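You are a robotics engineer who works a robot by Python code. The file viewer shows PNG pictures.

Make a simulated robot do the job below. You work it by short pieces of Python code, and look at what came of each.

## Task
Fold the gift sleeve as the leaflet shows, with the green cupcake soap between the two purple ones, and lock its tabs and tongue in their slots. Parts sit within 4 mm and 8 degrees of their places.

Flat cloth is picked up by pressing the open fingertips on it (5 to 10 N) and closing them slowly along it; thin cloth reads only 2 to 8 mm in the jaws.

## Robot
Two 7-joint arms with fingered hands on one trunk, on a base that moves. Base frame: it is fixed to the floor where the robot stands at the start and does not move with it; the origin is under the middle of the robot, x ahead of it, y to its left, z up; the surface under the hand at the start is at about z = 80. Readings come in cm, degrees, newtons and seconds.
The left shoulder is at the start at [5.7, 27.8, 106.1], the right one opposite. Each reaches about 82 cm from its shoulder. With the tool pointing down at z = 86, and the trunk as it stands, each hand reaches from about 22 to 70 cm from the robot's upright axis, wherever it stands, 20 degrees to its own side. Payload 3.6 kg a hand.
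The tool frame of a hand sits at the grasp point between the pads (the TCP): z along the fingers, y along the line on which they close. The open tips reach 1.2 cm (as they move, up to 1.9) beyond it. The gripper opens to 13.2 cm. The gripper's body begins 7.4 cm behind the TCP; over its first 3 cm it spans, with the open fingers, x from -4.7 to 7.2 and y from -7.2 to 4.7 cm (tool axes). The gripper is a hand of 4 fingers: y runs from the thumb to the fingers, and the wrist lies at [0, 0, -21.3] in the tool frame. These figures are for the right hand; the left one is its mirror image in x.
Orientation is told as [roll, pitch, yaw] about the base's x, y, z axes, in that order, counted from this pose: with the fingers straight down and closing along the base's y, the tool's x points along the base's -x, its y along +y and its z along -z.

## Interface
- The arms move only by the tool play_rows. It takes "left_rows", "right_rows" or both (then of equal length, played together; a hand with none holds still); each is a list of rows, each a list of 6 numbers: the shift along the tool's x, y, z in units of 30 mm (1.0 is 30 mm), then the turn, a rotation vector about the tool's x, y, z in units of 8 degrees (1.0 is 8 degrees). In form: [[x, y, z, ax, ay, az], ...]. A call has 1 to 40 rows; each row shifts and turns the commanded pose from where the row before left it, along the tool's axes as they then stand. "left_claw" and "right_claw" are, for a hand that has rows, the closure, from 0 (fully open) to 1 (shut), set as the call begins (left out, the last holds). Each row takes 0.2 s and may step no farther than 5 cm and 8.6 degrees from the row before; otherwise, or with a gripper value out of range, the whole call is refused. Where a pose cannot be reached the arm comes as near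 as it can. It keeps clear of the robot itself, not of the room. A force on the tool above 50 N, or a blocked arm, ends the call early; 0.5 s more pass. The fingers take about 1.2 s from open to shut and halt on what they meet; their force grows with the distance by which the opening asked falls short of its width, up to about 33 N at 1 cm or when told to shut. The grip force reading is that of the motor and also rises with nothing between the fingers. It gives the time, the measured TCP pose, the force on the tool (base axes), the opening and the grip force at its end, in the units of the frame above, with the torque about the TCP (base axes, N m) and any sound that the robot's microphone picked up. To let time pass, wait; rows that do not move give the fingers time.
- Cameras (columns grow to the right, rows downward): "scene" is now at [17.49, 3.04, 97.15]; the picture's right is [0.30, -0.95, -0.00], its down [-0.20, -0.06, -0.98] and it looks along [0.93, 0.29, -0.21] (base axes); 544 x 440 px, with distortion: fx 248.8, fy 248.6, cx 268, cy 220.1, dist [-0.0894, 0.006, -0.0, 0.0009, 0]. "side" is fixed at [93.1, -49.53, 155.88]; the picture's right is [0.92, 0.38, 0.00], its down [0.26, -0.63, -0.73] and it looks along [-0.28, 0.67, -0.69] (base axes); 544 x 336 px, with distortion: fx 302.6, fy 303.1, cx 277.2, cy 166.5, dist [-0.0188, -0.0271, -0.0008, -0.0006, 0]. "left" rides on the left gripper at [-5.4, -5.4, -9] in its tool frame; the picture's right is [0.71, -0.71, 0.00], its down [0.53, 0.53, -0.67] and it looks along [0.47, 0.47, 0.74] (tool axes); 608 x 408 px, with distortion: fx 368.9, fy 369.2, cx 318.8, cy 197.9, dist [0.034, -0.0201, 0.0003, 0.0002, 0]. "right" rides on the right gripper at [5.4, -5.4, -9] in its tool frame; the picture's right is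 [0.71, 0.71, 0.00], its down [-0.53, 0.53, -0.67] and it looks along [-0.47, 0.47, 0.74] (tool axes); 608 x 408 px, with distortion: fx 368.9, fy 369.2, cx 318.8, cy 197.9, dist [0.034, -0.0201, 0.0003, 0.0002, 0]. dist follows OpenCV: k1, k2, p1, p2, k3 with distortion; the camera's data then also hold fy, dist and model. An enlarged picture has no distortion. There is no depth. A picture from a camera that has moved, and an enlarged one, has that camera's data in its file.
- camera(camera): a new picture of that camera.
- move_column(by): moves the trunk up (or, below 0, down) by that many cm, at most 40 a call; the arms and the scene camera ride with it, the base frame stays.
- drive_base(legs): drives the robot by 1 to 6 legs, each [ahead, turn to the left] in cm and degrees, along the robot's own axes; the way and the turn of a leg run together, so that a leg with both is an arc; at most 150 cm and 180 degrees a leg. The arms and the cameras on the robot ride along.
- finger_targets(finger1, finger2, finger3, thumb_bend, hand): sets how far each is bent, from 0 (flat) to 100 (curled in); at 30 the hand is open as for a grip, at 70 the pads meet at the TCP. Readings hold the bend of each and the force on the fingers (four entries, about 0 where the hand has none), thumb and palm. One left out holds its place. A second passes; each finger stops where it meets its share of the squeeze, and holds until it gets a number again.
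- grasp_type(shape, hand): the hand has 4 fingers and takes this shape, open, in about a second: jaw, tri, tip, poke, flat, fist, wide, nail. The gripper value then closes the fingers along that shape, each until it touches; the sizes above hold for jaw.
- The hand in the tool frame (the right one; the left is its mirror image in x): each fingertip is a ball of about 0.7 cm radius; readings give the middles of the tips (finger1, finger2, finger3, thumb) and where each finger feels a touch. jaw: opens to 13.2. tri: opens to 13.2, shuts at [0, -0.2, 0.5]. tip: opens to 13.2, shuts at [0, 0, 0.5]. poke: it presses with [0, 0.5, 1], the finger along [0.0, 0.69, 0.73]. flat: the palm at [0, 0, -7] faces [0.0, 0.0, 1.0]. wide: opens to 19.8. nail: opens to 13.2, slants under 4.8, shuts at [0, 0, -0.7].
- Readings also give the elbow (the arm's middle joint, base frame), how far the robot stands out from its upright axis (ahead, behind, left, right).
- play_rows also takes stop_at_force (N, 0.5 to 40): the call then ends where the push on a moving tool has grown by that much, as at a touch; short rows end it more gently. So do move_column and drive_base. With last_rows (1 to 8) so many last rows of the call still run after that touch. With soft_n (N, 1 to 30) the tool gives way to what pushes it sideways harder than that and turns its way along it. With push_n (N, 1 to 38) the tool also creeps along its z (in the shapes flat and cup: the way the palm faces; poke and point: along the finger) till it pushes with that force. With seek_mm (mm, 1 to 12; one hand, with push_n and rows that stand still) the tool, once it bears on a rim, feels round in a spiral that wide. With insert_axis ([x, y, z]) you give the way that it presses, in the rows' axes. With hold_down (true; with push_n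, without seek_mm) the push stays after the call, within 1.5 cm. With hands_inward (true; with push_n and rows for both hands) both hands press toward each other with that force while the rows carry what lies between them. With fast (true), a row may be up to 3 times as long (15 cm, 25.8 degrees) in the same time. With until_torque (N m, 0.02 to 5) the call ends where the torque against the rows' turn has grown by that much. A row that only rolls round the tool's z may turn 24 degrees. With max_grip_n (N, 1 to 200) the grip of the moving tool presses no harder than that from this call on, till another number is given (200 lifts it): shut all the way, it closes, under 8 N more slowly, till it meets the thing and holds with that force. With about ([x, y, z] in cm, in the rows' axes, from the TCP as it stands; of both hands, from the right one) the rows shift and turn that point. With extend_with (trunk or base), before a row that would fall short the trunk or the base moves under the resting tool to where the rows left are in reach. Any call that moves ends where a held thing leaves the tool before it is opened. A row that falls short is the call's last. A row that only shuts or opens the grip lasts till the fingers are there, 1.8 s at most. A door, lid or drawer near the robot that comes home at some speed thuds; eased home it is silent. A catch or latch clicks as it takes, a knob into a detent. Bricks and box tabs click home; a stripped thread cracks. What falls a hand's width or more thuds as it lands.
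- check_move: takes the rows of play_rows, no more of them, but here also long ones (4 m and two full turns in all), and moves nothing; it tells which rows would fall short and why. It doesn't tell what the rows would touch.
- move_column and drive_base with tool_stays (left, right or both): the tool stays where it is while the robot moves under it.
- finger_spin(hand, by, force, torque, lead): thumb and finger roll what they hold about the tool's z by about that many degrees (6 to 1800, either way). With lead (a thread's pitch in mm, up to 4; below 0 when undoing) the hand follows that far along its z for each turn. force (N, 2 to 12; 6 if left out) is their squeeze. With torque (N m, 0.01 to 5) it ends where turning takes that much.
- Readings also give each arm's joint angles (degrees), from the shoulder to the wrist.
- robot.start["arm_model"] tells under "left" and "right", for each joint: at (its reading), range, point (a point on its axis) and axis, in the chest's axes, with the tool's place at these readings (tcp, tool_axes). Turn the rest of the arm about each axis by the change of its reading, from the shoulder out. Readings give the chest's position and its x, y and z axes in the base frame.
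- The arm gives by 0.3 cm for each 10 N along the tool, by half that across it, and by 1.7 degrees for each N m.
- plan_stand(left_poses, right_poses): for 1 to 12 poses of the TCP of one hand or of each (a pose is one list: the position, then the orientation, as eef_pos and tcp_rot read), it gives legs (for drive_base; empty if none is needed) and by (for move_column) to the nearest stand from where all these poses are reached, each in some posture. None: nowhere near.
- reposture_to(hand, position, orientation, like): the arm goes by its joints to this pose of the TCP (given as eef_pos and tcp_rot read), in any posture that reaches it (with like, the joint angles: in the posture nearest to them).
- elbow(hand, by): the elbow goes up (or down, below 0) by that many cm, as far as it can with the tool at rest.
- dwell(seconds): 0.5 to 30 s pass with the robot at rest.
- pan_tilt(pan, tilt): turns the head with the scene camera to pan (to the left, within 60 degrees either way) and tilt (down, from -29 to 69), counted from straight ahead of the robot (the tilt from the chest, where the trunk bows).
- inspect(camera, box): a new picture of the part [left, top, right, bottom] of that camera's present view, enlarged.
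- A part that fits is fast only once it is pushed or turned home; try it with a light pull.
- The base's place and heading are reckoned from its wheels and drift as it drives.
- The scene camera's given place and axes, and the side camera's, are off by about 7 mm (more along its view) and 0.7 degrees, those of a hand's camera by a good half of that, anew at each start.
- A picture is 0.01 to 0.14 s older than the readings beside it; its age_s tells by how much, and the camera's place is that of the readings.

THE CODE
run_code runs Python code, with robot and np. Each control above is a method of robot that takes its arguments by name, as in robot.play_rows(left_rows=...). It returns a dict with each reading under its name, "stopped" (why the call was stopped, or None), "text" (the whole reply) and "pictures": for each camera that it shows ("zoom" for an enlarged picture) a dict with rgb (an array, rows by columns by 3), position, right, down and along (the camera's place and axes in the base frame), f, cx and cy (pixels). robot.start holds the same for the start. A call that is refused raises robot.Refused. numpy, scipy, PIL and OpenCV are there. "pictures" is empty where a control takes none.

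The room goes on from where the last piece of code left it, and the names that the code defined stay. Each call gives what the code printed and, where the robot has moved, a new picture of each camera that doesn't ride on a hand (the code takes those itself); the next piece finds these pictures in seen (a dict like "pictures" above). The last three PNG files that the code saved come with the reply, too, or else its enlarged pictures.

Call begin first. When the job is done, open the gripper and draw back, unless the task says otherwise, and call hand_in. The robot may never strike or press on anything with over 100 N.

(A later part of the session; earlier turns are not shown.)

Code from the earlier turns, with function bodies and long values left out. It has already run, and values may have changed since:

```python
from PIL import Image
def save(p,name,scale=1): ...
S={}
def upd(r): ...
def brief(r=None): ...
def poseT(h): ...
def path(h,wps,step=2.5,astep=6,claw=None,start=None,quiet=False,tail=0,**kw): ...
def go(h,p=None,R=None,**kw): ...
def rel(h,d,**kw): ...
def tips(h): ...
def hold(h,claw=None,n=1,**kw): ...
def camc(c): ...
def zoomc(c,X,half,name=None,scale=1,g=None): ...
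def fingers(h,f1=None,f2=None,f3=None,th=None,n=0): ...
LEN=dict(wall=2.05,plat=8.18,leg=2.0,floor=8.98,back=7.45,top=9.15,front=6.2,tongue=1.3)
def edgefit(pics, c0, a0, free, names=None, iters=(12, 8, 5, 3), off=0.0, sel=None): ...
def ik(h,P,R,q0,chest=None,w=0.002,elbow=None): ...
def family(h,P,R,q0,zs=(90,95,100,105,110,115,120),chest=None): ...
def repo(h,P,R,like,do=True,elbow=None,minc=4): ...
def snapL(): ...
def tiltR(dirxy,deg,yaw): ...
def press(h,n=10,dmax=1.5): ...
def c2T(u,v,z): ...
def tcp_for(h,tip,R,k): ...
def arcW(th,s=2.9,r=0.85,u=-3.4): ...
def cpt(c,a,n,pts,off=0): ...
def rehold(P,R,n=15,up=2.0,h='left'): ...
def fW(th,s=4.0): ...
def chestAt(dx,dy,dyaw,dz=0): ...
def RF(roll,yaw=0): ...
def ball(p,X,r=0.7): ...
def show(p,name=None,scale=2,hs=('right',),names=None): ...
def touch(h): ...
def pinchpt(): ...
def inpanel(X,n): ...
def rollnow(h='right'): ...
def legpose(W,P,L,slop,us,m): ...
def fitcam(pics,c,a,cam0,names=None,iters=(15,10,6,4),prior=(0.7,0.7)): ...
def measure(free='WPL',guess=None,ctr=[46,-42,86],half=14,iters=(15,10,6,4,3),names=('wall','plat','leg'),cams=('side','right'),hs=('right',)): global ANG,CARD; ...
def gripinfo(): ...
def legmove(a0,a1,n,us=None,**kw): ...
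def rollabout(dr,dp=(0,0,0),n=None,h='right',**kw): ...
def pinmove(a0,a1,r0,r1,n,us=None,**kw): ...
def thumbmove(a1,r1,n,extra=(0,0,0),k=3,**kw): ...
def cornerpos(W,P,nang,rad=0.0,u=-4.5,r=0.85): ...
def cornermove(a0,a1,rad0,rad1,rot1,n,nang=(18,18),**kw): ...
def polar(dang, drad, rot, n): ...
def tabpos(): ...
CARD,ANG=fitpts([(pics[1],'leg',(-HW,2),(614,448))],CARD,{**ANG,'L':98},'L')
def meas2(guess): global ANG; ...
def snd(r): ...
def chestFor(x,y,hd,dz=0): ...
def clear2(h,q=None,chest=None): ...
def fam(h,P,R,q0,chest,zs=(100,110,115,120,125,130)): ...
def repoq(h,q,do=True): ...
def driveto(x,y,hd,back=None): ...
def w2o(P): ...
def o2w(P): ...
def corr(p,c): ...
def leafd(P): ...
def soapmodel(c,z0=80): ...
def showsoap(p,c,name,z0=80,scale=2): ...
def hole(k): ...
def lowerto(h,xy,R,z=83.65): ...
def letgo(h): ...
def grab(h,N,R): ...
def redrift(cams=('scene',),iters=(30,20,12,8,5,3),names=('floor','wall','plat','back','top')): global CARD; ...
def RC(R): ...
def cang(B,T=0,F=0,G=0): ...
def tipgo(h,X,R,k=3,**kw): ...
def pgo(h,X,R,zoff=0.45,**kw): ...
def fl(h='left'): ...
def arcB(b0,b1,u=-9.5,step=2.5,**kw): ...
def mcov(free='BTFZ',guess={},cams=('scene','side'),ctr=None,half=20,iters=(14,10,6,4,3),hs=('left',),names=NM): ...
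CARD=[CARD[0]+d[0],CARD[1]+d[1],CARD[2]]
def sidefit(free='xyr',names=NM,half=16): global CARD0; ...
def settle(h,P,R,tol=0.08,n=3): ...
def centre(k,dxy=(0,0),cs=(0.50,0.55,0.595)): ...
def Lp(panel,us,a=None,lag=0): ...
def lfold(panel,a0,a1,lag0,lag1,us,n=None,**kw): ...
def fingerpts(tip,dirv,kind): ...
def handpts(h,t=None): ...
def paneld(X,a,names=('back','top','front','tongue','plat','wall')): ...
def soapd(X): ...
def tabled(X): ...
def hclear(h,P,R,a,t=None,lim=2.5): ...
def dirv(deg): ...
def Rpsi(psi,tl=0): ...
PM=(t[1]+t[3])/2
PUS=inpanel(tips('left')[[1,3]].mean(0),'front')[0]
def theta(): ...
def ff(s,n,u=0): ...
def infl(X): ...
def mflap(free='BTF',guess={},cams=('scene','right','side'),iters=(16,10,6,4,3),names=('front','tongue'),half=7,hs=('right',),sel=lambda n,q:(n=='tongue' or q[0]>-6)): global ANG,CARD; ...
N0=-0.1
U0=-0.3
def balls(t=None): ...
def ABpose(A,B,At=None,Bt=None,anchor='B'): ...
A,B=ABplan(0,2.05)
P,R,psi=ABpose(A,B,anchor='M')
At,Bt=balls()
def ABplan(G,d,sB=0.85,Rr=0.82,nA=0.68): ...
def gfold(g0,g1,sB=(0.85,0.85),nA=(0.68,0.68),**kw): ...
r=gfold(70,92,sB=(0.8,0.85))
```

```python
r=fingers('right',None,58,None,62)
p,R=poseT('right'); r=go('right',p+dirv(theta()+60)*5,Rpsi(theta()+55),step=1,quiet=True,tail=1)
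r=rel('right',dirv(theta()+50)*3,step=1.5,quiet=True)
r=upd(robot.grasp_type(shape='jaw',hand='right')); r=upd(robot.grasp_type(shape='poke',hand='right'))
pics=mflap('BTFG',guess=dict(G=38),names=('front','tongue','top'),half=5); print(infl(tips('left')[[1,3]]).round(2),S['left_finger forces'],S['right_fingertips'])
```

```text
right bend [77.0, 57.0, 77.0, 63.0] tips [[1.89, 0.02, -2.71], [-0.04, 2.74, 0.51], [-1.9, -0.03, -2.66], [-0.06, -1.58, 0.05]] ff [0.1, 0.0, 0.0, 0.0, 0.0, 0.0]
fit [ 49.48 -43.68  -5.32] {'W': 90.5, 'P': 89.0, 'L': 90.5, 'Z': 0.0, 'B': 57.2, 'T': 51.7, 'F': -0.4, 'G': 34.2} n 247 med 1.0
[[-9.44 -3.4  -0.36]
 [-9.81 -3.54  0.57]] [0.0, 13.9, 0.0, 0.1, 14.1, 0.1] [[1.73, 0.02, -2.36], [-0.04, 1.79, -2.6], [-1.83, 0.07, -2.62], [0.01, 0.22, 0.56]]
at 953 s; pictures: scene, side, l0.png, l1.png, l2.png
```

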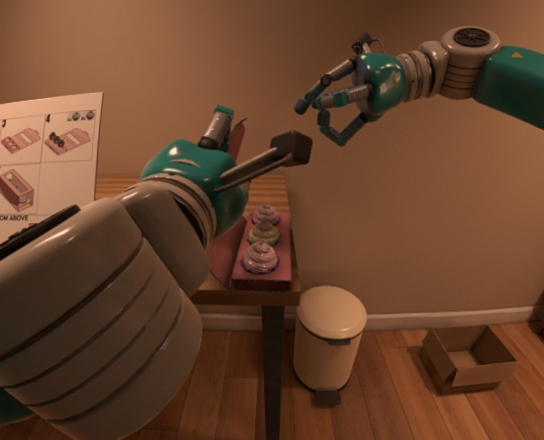

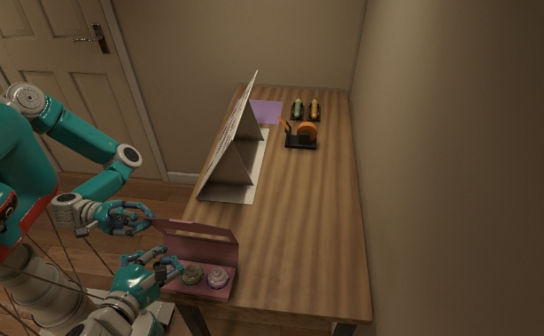

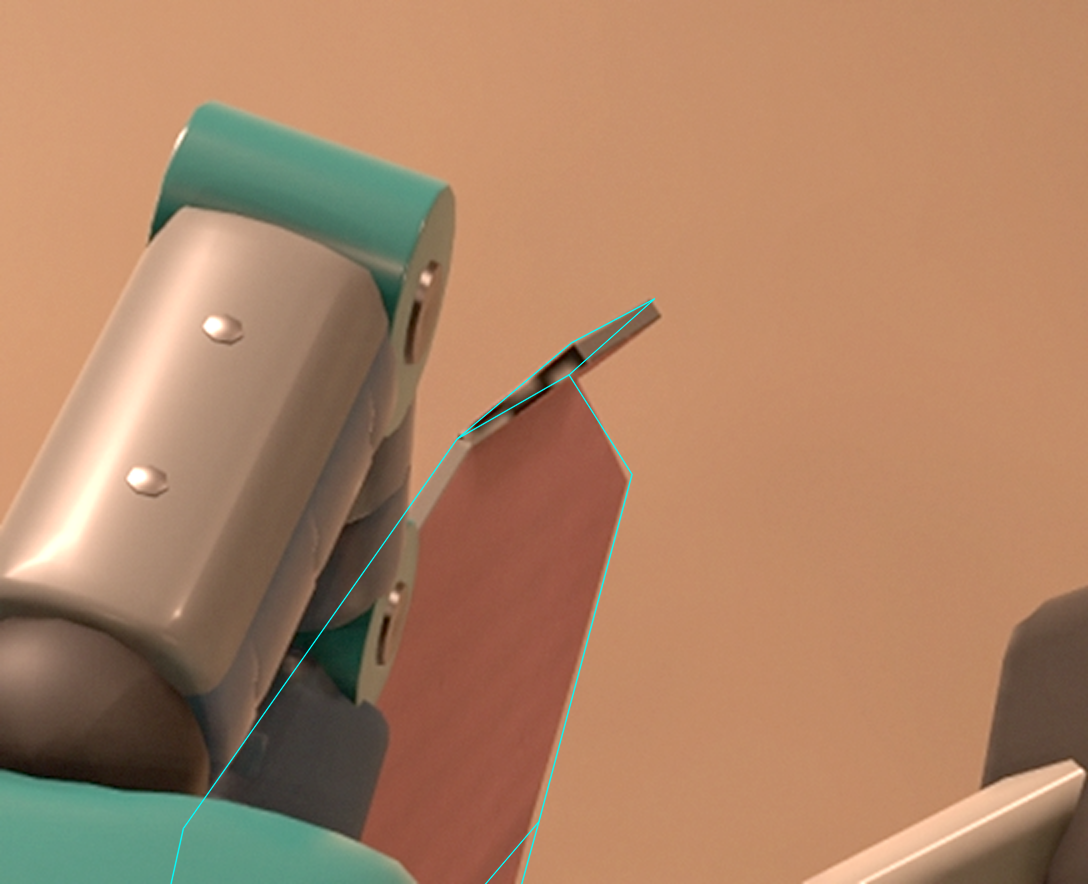

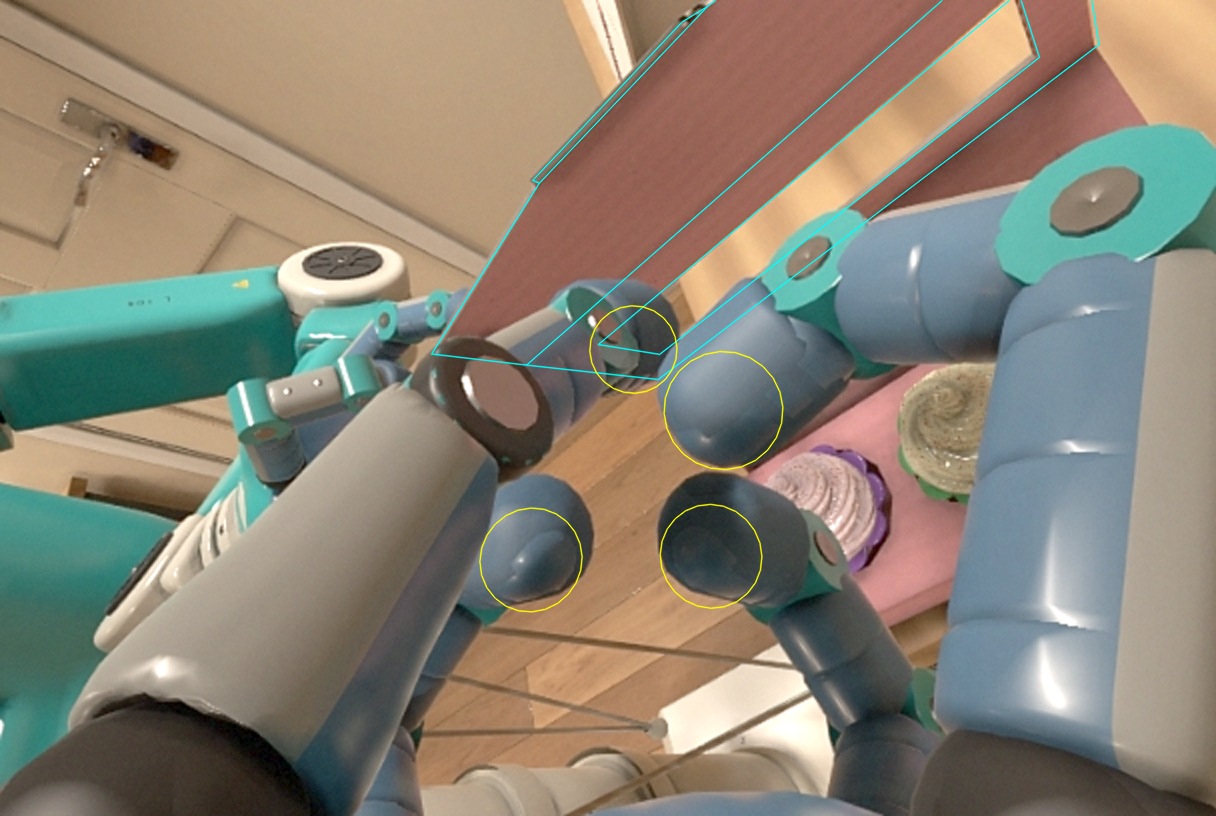

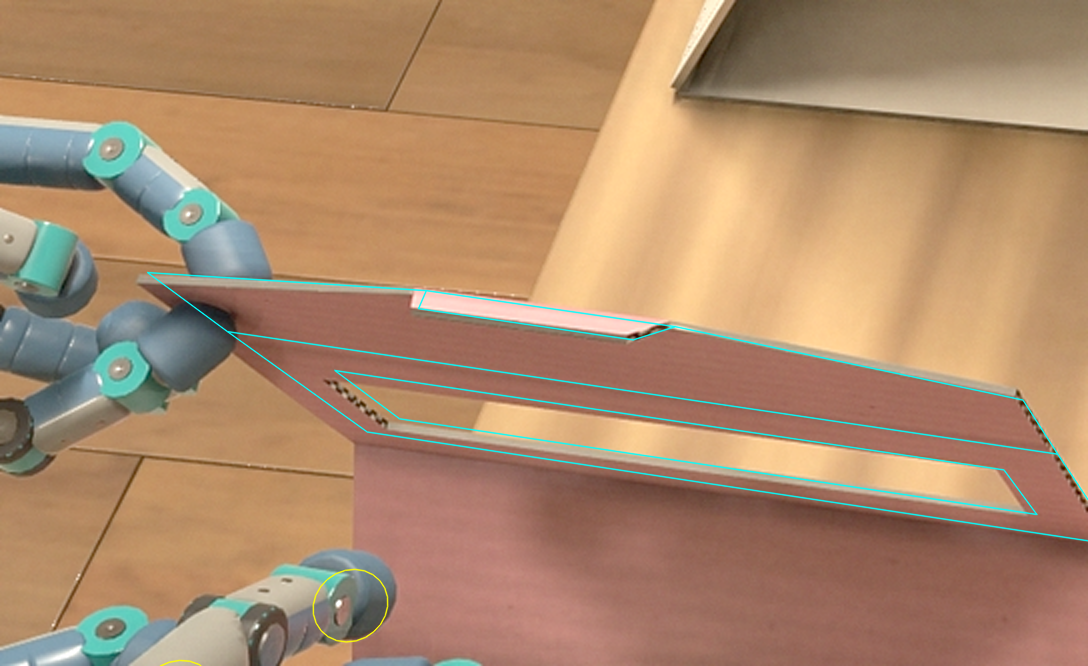

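```python
pics=mflap('xyrBT',names=('front','tongue','top','back','plat'),half=5,iters=(8,5,3),sel=None)
hold('right',n=3)
def mtong(G=None,free='BTG',name='l0.png',iters=(14,9,6,4,3)):
    global CARD,ANG
    if G is not None: ANG['G']=G
    p=zoomc('scene',ff(-0.3,0.3),4)
    sel=lambda n,q:(n=='tongue' and q[0]<-2.4) or (n=='front' and (q[0]>4 or -7<q[0]<-2.9) )
    if free: CARD,ANG=edgefit([p],CARD,ANG,free,names=('front','tongue'),iters=iters,sel=sel)
    show(p,name,names=('front','tongue')); return p
def Bpose(G,sB,Rr=0.82,rel_=52,dn=0,ds=0):
    g=np.radians(G); B=sB*np.array([np.cos(g),np.sin(g)])+Rr*np.array([np.sin(g),-np.cos(g)])
    R=Rpsi(theta()+rel_); Bt=np.array(S['right_fingertips'][3])*[0,1,1]+[0,-0.25,0.1]
    return ff(B[0]+ds,B[1]+dn,U0)-R@Bt,R
def gpush(g0,g1,sB=(0.8,0.8),rel_=(45,45),**kw):
    wps=[Bpose(g0+(g1-g0)*k,sB[0]+(sB[1]-sB[0])*k,rel_=rel_[0]+(rel_[1]-rel_[0])*k) for k in np.linspace(0,1,int(abs(g1-g0)/5)+2)]
    r=path('right',wps,step=0.2,astep=4,tail=3,quiet=True,**kw)
    print(r['stopped'],'FR',fl('right'),S['right_finger forces'],'FL',fl(),infl(tips('right')[3]).round(2).tolist()); return r
P,R=Bpose(35,0.9,Rr=1.3,rel_=35)
r=path('right',[(P+dirv(theta()+20)*3,R),(P+dirv(theta())*1.2,R),(P,R)],step=0.6,tail=2,quiet=True); print(r['stopped'],S['right_joint angles'],infl(tips('right')[3]))
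p=mtong(free='',name='a.png')
r=gpush(35,62,sB=(0.9,0.85),rel_=(35,40)); p=mtong(62,free='',name='b.png')
```

```text
fit [ 49.57 -43.86  -4.18] {'W': 90.5, 'P': 89.0, 'L': 90.5, 'Z': 0.0, 'B': 57.6, 'T': 51.0, 'F': -0.4, 'G': 34.2} n 436 med 0.75
None [75.3, 30.1, -51.9, 75.4, -75.6, 59.2, -38.0] [[-0.38  1.4  -0.25]]
None FR [-0.17 -0.15  1.33] [0.0, 0.0, 0.0, 0.0, 0.9, 0.0] FL [ 0.21 -0.13 -1.42] [[-0.39, 1.28, 0.64]]
at 961 s; pictures: scene, side, l2.png, a.png, b.png
```

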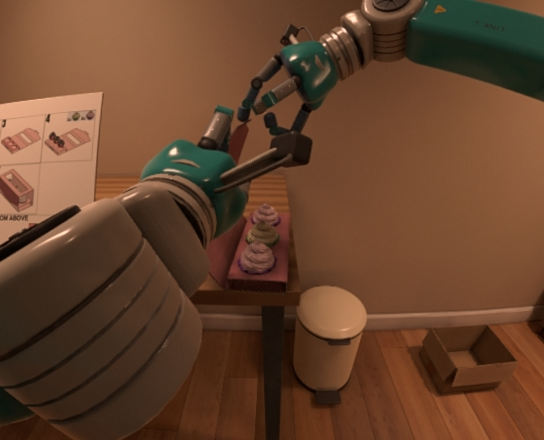

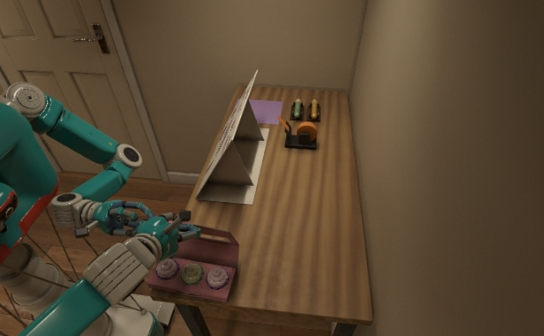

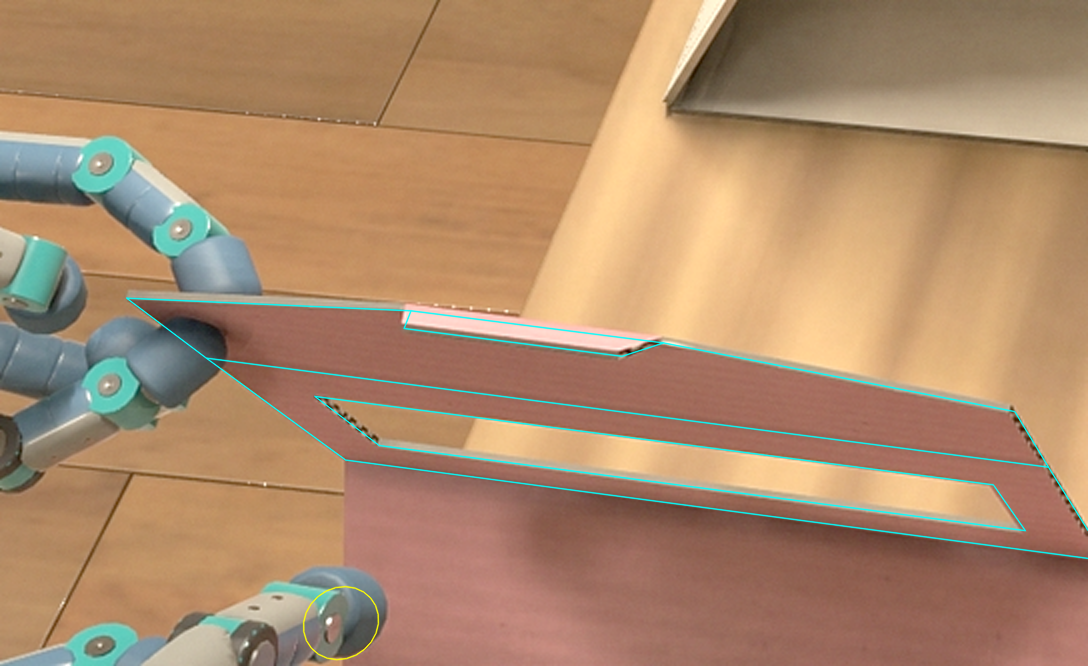

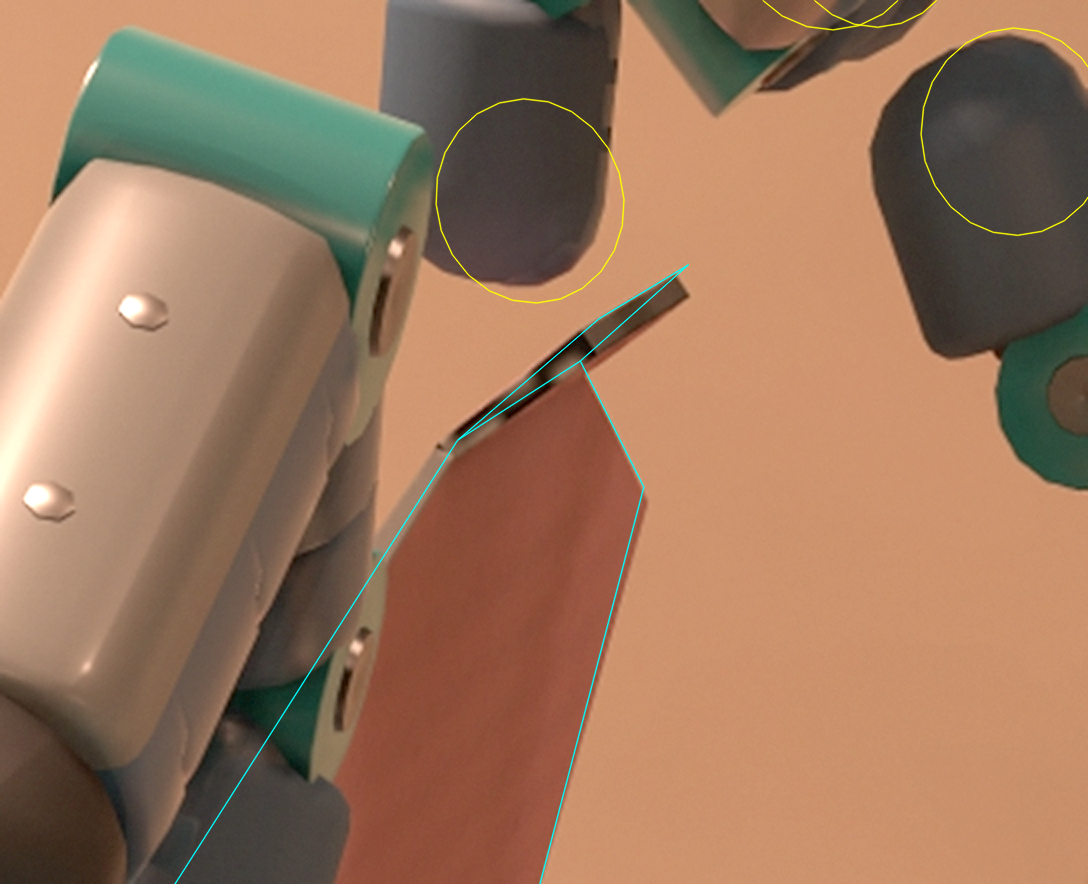

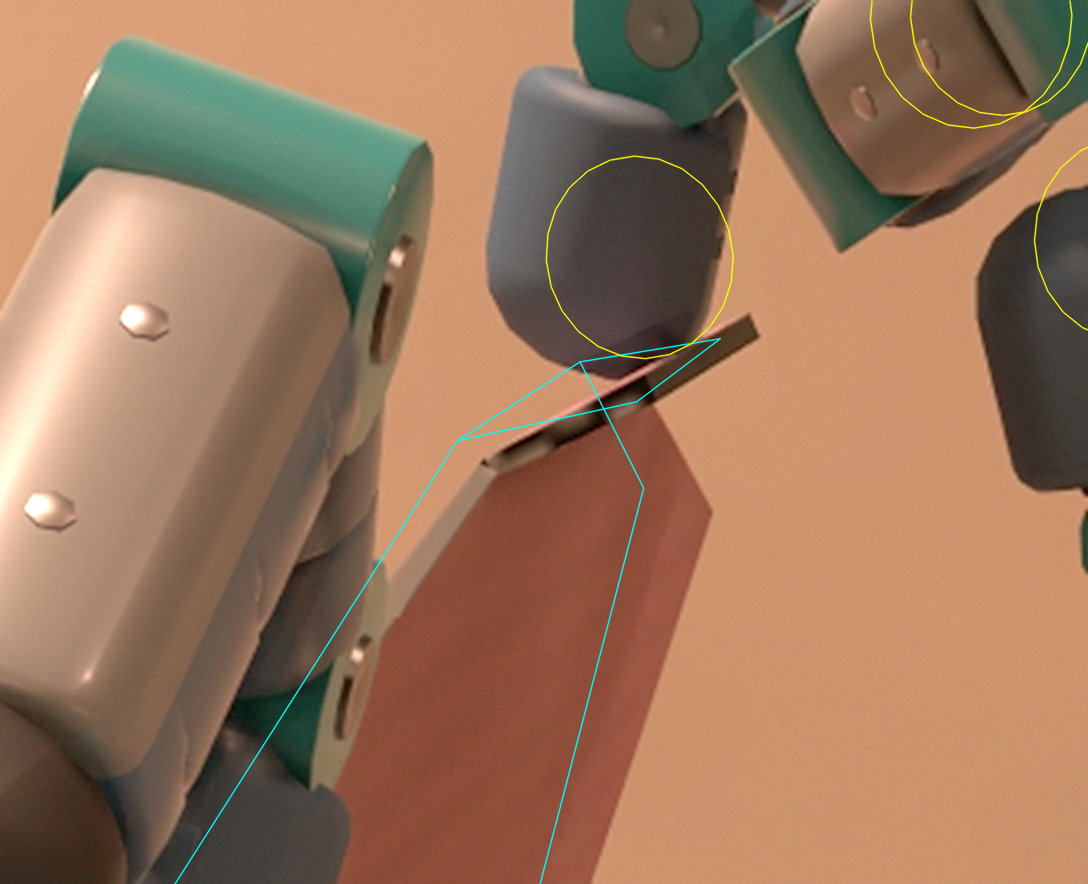

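```python
r=rel('right',dirv(theta()-10)*1.0,step=0.3,tail=2,quiet=True)
p=mtong(37,free='BTG',name='a.png')
def Bpose(G,sB,Rr=0.8,rel_=52,dn=0,ds=0):
    g=np.radians(G); B=sB*np.array([np.cos(g),np.sin(g)])+Rr*np.array([np.sin(g),-np.cos(g)])
    R=Rpsi(theta()+rel_); Bt=np.array(S['right_fingertips'][3])*[0,1,1]+[0,-0.1,0.15]
    return ff(B[0]+ds,B[1]+dn,U0)-R@Bt,R
def gpush(g0,g1,sB=(0.8,0.8),rel_=(45,45),ds=(0,0),dn=(0,0),**kw):
    L=lambda a,k:a[0]+(a[1]-a[0])*k
    wps=[Bpose(L((g0,g1),k),L(sB,k),rel_=L(rel_,k),ds=L(ds,k),dn=L(dn,k)) for k in np.linspace(0,1,int(abs(g1-g0)/4)+2)]
    r=path('right',wps,step=0.2,astep=3,tail=3,quiet=True,**kw)
    print(r['stopped'],'FR',fl('right'),S['right_finger forces'],'FL',fl(),infl(tips('right')[3]).round(2).tolist(),S['right_joint angles']); return r
G0=ANG['G']
P,R=Bpose(G0,1.1,rel_=18,ds=0.7); r=go('right',P,R,step=0.4,astep=4,tail=2,quiet=True); print(r['stopped'],S['right_joint angles'])
r=gpush(G0,72,sB=(1.1,1.05),rel_=(18,50),ds=(0,-0.3)); p=mtong(72,free='',name='b.png')
```

```text
fit [ 49.57 -43.86  -4.18] {'W': 90.5, 'P': 89.0, 'L': 90.5, 'Z': 0.0, 'B': 56.7, 'T': 52.4, 'F': -0.4, 'G': 38.4} n 9 med 0.93
None [85.6, 28.2, -58.4, 69.9, -78.2, 70.2, -31.9]
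None FR [-0.16 -0.72  3.64] [0.0, 0.0, 0.1, 0.0, 3.5, 0.1] FL [ 0.93  0.04 -3.45] [[-0.24, 0.81, 0.77]] [63.0, 29.8, -44.3, 78.2, -69.5, 51.7, -50.3]
at 969 s; pictures: scene, side, a.png, b.png
```

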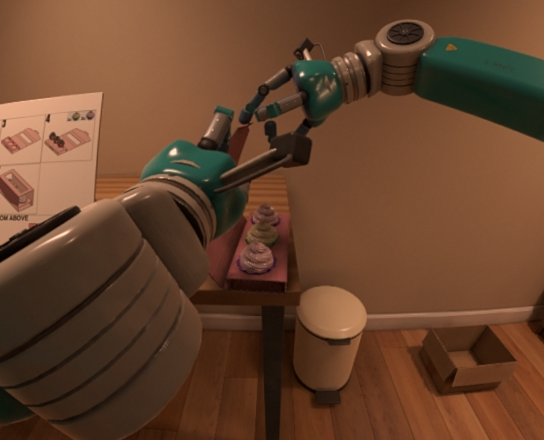

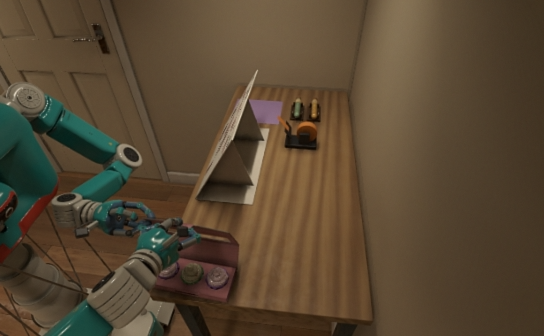

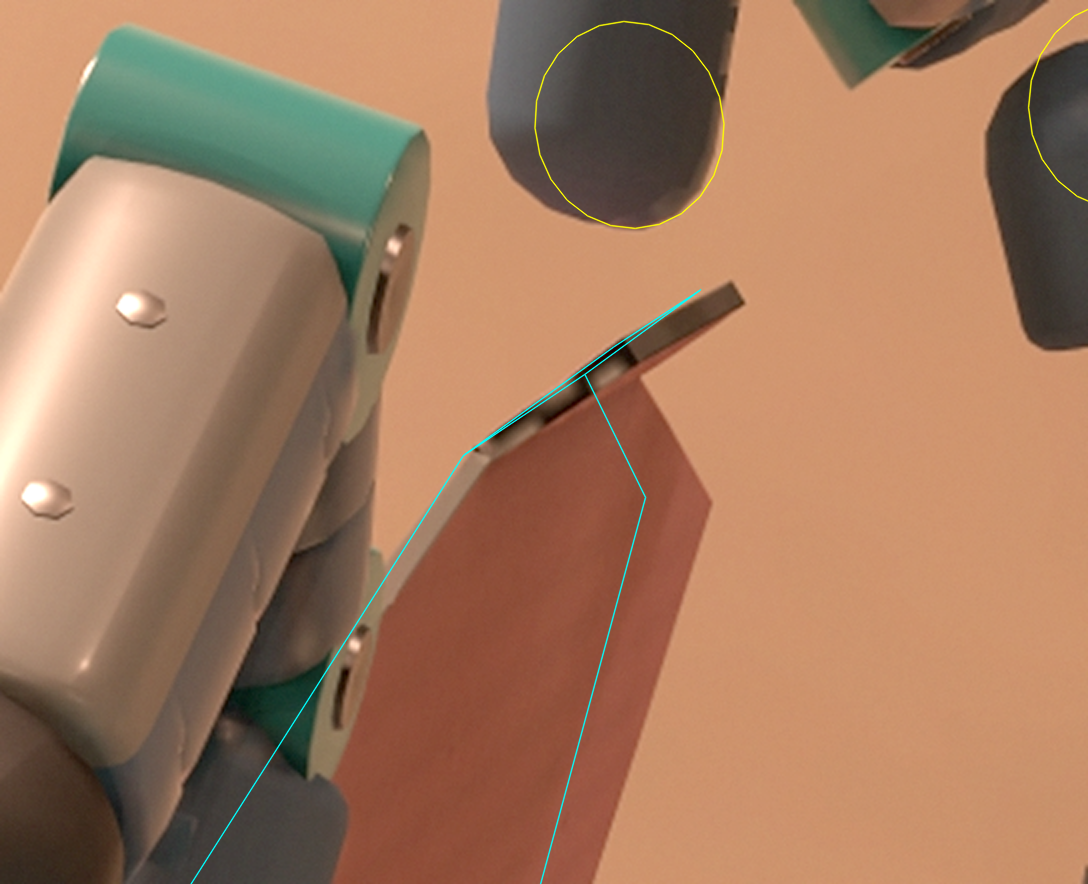

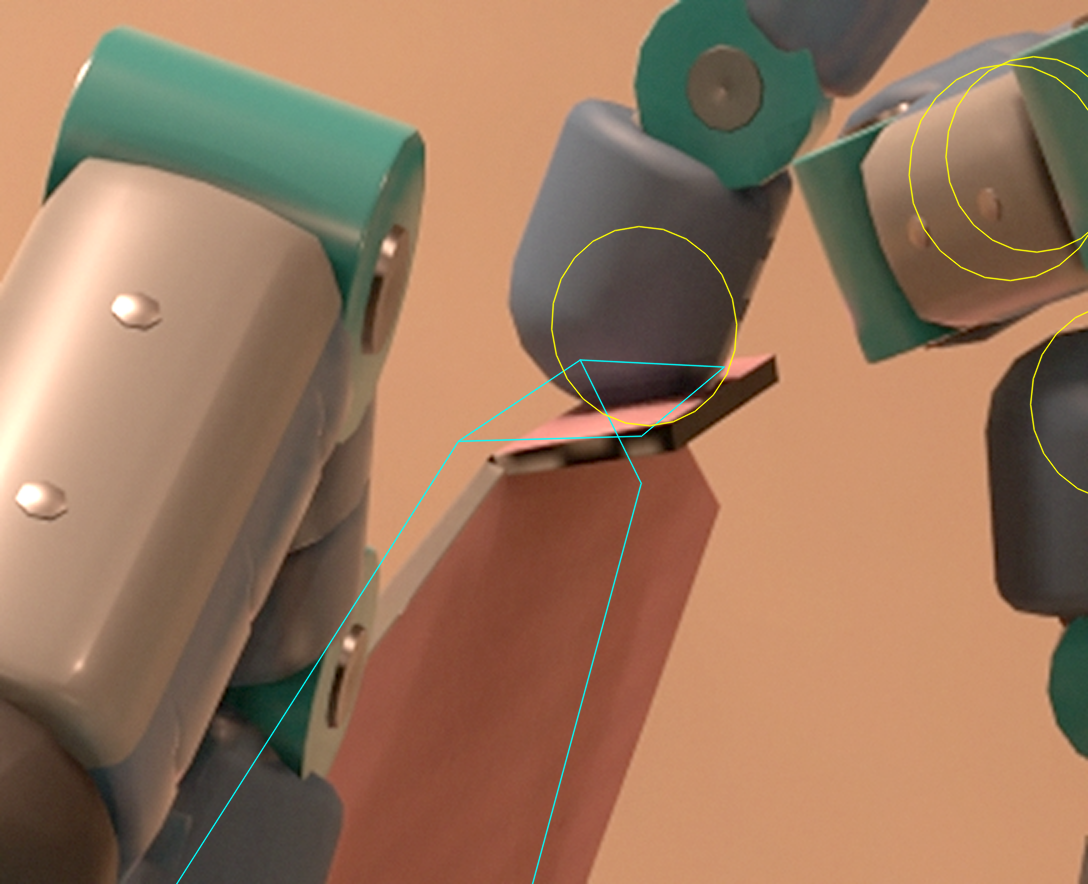

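```python
r=rel('right',dirv(theta()+10)*1.5,step=0.3,tail=1,quiet=True)
r=go('right',poseT('right')[0]+dirv(theta()+60)*5,Rpsi(theta()+60),step=1.5,tail=2,quiet=True)
CARD[2]=-5.8
pics=mflap('xyrBT',guess=dict(G=40),names=('front','top','back','plat'),half=5,iters=(16,10,6,4,3),sel=None)
pics=mflap('G',names=('tongue',),half=4,iters=(12,8,5,3),sel=None)
```

```text
fit [ 48.95 -43.33  -8.26] {'W': 90.5, 'P': 89.0, 'L': 90.5, 'Z': 0.0, 'B': 60.7, 'T': 51.7, 'F': -0.4, 'G': 40.0} n 369 med 0.48
fit [ 48.95 -43.33  -8.26] {'W': 90.5, 'P': 89.0, 'L': 90.5, 'Z': 0.0, 'B': 60.7, 'T': 51.7, 'F': -0.4, 'G': 43.8} n 41 med 1.79
at 972 s; pictures: scene, side, l0.png, l1.png, l2.png
```

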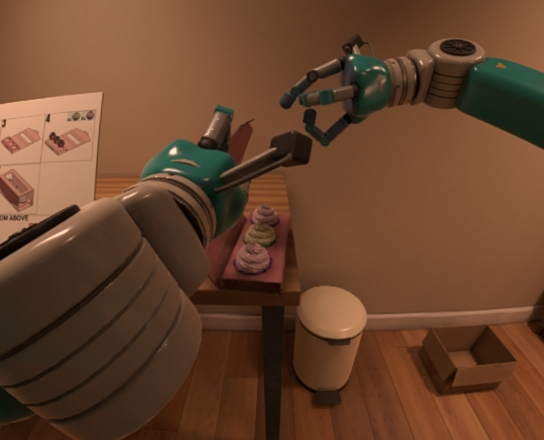

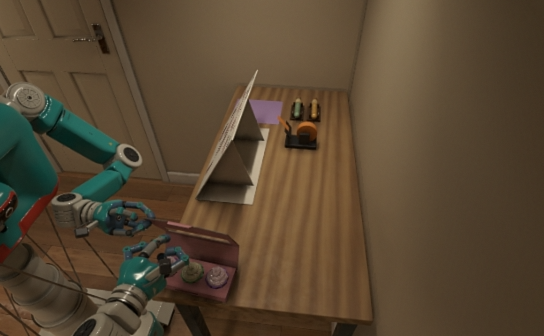

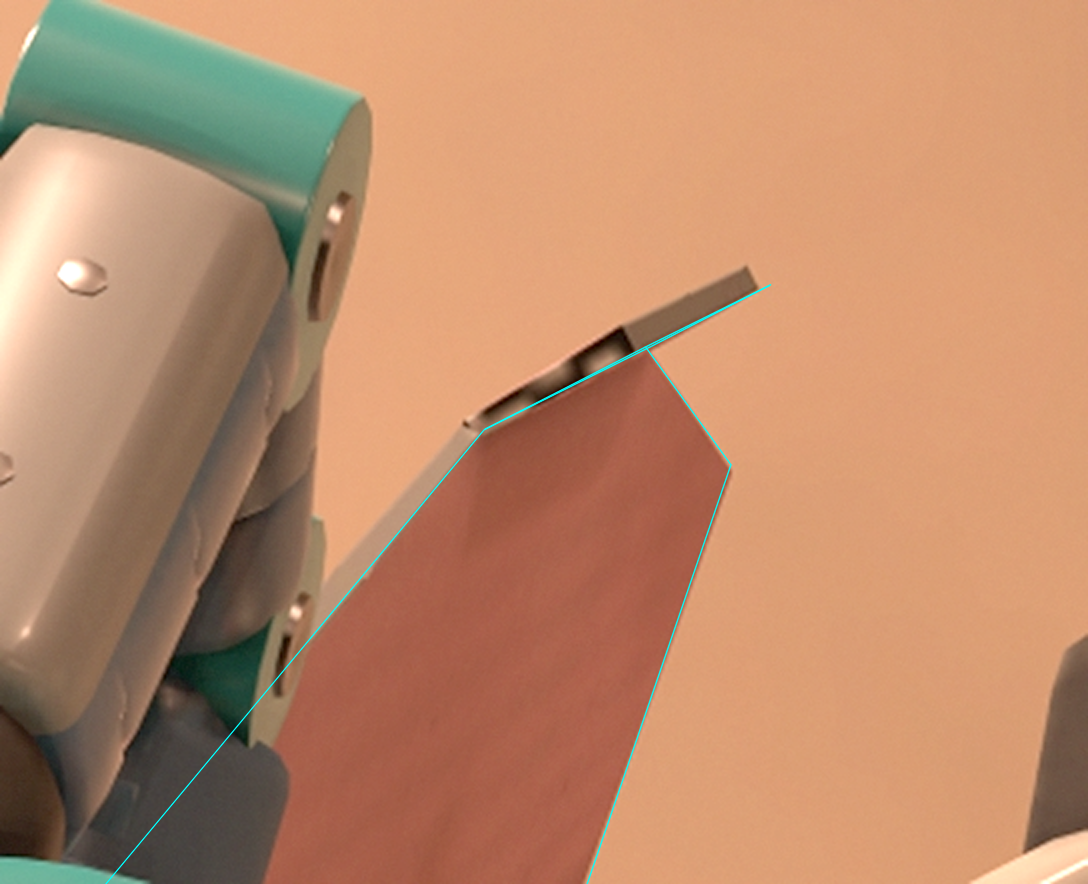

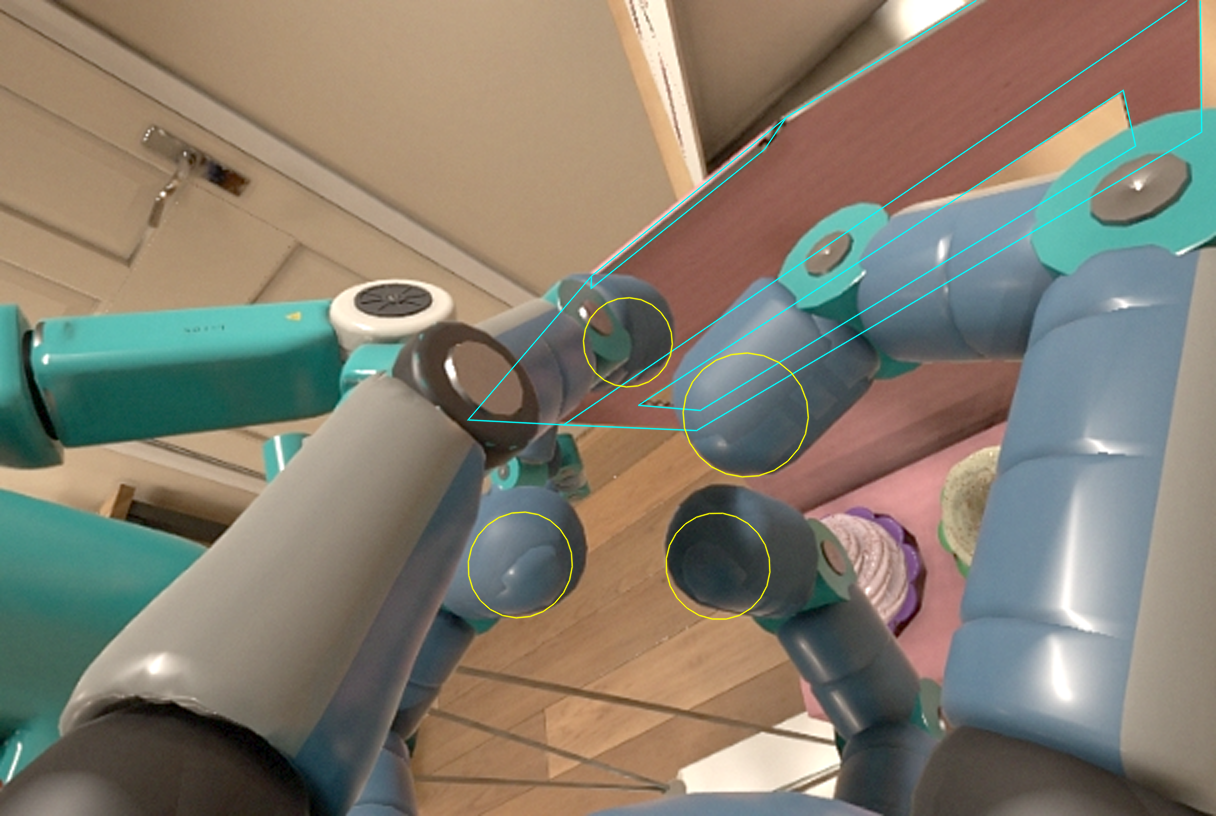

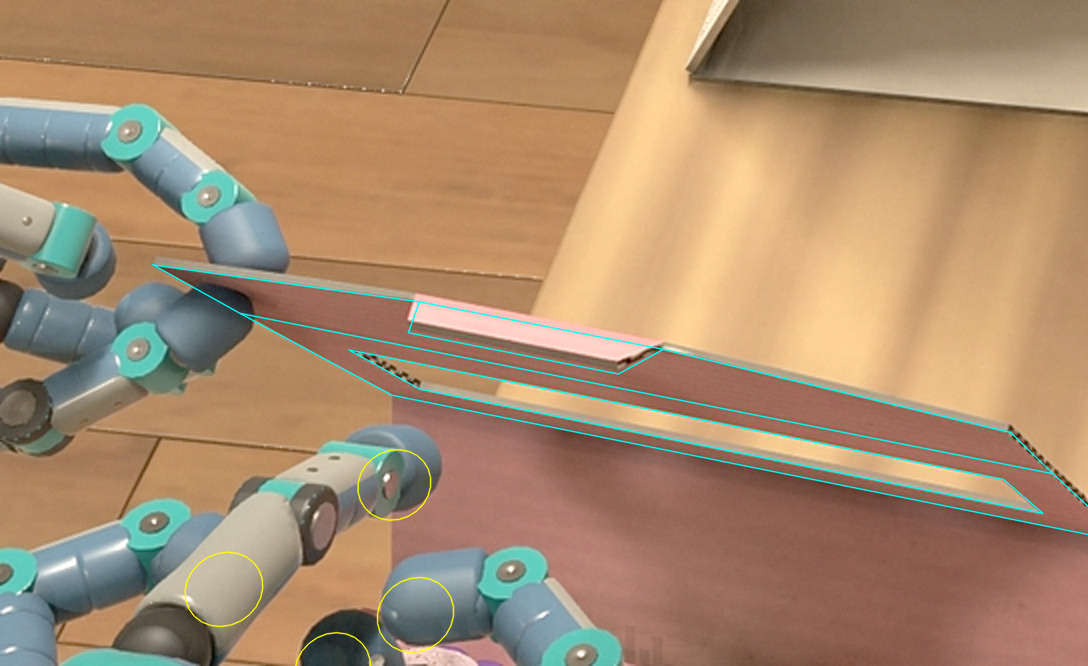

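```python
import inspect as _i
print(LEN,PM,PUS,U0)
brief()
pics=mflap('',names=('front','top','back','plat'),sel=None,half=9)
```

```text
{'wall': 2.05, 'plat': 8.18, 'leg': 2.0, 'floor': 8.98, 'back': 7.45, 'top': 9.15, 'front': 6.45, 'tongue': 1.25} [0.03 0.41 0.35] [-9.44  2.97 -0.02] -0.3
left T [ 40.41 -34.33  97.74] rot [90.3, -71.8, -78.9] F [ 0.03  0.1  -0.6 ] w 1.96 elbow [17.47 -4.65 89.05] q [32.7, 20.0, -64.8, 124.5, 130.8, 85.6, -40.4]
right T [ 49.23 -43.07 103.85] rot [-78.5, -0.1, -167.9] F [ 0.49 -1.19  0.5 ] w 0.0 elbow [ 24.23 -79.33 101.57] q [54.7, 33.9, -35.1, 81.6, -61.0, 54.4, -59.2]
at 972 s; pictures: l0.png, l1.png, l2.png
```

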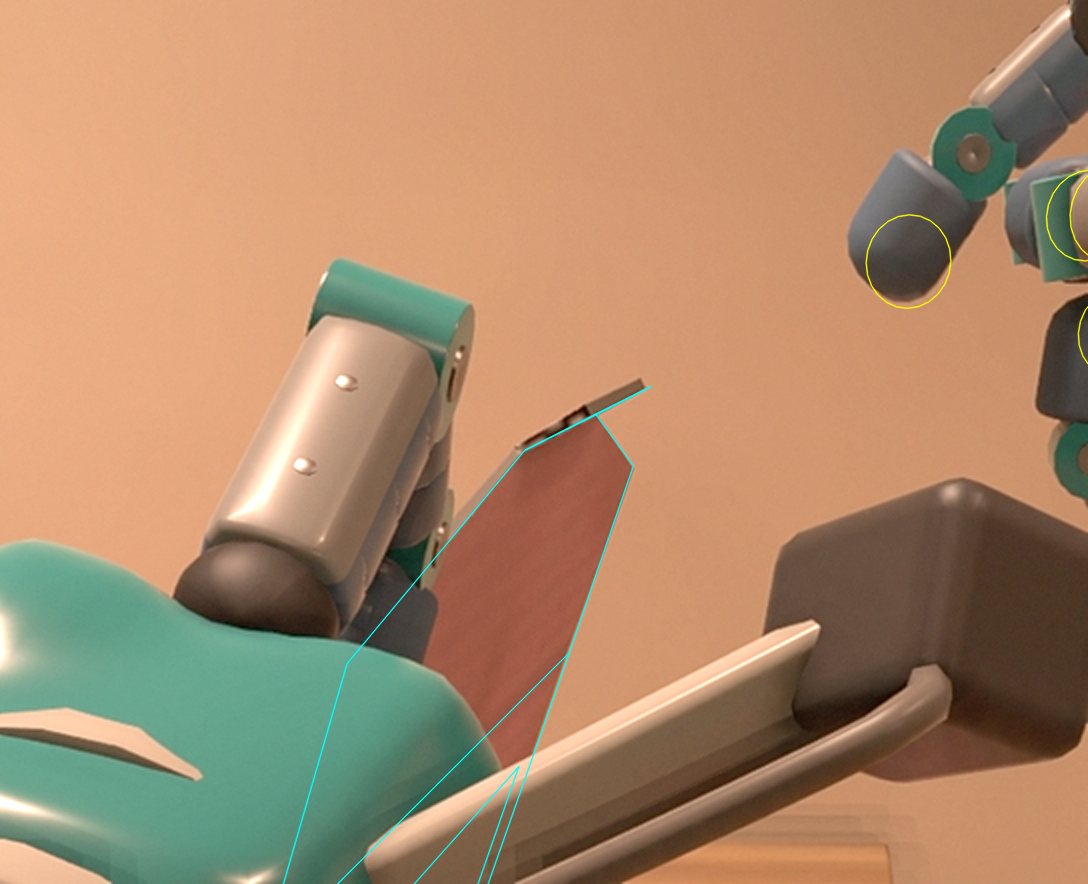

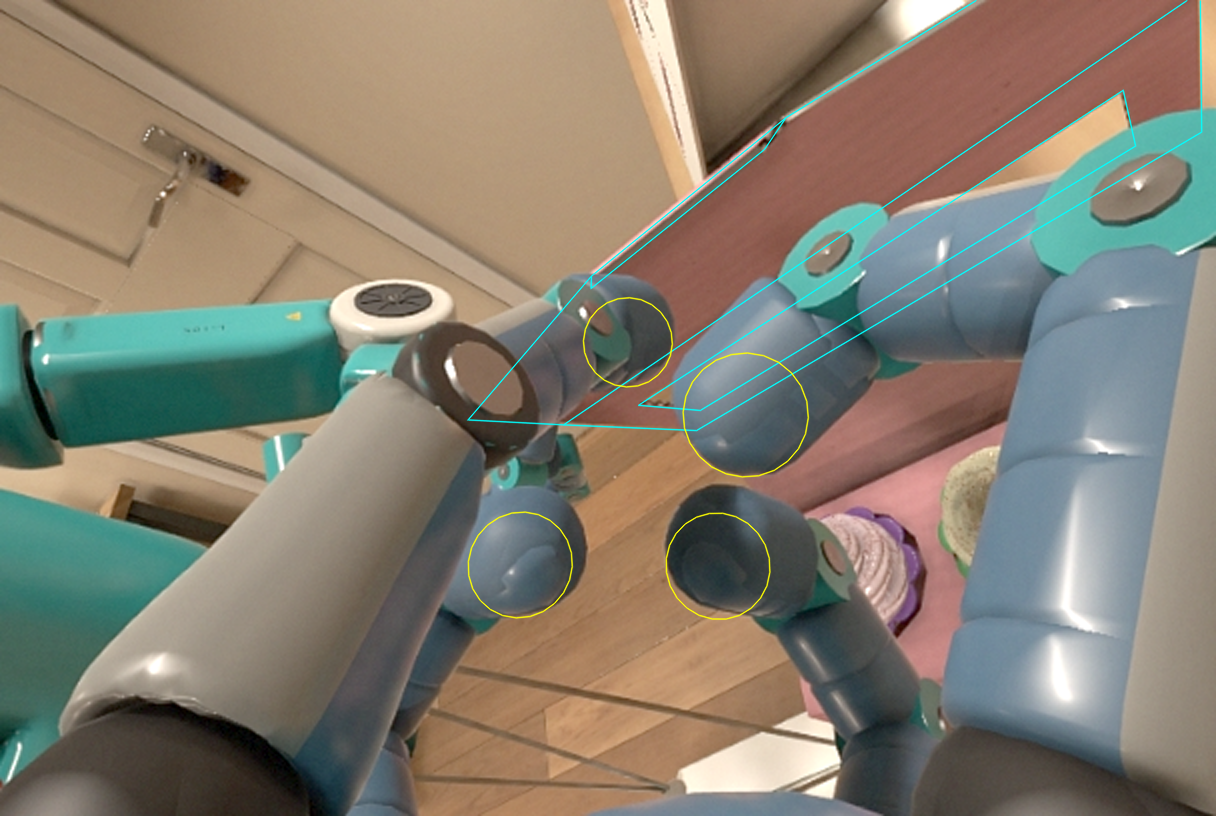

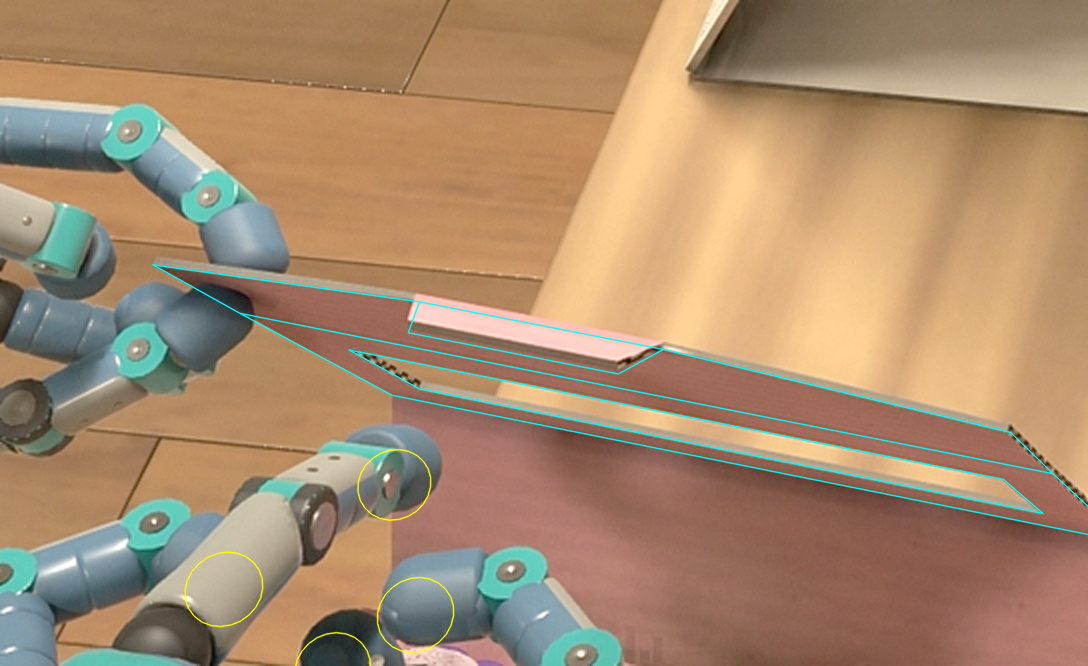

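```python
print(infl(tips('right')).round(2), S['right_fingertips'], theta())
for G,rl in((43,22),(60,36),(80,54),(100,72),(115,85),(128,95)):
    P,R=Bpose(G,1.05,rel_=rl); a=dict(ANG,G=G)
    print(G,rl,P.round(1),hclear('right',P,R,a))
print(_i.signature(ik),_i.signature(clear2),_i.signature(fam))
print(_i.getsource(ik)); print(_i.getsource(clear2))
```

```text
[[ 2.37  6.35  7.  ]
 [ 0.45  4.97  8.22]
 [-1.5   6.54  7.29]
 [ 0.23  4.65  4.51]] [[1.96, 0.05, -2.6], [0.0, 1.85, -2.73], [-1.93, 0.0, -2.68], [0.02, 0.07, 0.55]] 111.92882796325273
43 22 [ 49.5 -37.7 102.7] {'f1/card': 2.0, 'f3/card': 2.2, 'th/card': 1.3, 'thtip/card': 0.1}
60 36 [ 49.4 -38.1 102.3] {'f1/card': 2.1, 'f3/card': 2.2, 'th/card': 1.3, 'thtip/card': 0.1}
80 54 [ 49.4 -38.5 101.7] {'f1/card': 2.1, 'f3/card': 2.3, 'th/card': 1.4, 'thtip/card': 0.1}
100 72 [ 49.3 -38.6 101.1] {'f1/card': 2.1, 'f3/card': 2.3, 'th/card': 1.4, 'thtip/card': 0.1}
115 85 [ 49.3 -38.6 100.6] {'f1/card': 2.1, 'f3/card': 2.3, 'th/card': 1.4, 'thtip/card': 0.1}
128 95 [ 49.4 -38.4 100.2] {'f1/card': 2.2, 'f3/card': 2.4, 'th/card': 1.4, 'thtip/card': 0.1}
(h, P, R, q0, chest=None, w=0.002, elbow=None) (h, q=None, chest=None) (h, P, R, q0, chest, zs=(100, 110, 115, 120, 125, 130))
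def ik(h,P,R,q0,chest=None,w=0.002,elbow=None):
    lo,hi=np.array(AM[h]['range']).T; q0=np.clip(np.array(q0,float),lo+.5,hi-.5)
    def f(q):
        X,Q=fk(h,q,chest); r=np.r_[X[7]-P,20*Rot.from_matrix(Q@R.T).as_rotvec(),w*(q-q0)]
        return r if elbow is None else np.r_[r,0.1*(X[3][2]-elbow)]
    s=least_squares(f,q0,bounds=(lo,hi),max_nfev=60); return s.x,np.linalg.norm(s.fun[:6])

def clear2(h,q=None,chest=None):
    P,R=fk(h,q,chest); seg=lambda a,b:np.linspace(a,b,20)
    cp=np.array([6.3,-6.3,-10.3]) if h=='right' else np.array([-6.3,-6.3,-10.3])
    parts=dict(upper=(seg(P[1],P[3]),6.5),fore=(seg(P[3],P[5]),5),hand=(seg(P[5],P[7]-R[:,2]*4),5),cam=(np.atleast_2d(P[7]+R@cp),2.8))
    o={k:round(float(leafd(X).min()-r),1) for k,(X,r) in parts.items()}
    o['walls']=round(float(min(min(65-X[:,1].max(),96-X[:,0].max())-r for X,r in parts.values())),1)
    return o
at 972 s; pictures: none, as the robot has not moved
```

```python
P,R=Bpose(43,1.0,rel_=22,ds=0.7)
es=dirv(theta()); 
r=path('right',[(P+es*1.5+dirv(theta()+90)*1.0,R),(P,R)],step=1.0,astep=6,tail=2)
print(infl(tips('right')[3]).round(2),S['right_joint angles'])
p=mtong(None,free='')
```

```text
>> left_touch: [-, [0.01, 0.57, 0.44], -, [-0.01, 0.4, 0.11]]
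right p [ 49.55 -37.94 103.35] z [ 0.1   0.69 -0.72] y [-0.1  -0.71 -0.69] F [-0.5  -0.27  0.9 ] w 0.0 ff [0.0, 0.0, 0.0, 0.0, 0.0, 0.1]
[[-0.16  2.1   0.23]] [80.4, 32.9, -56.4, 78.8, -79.8, 62.3, -27.2]
at 974 s; pictures: scene, side, l0.png
```

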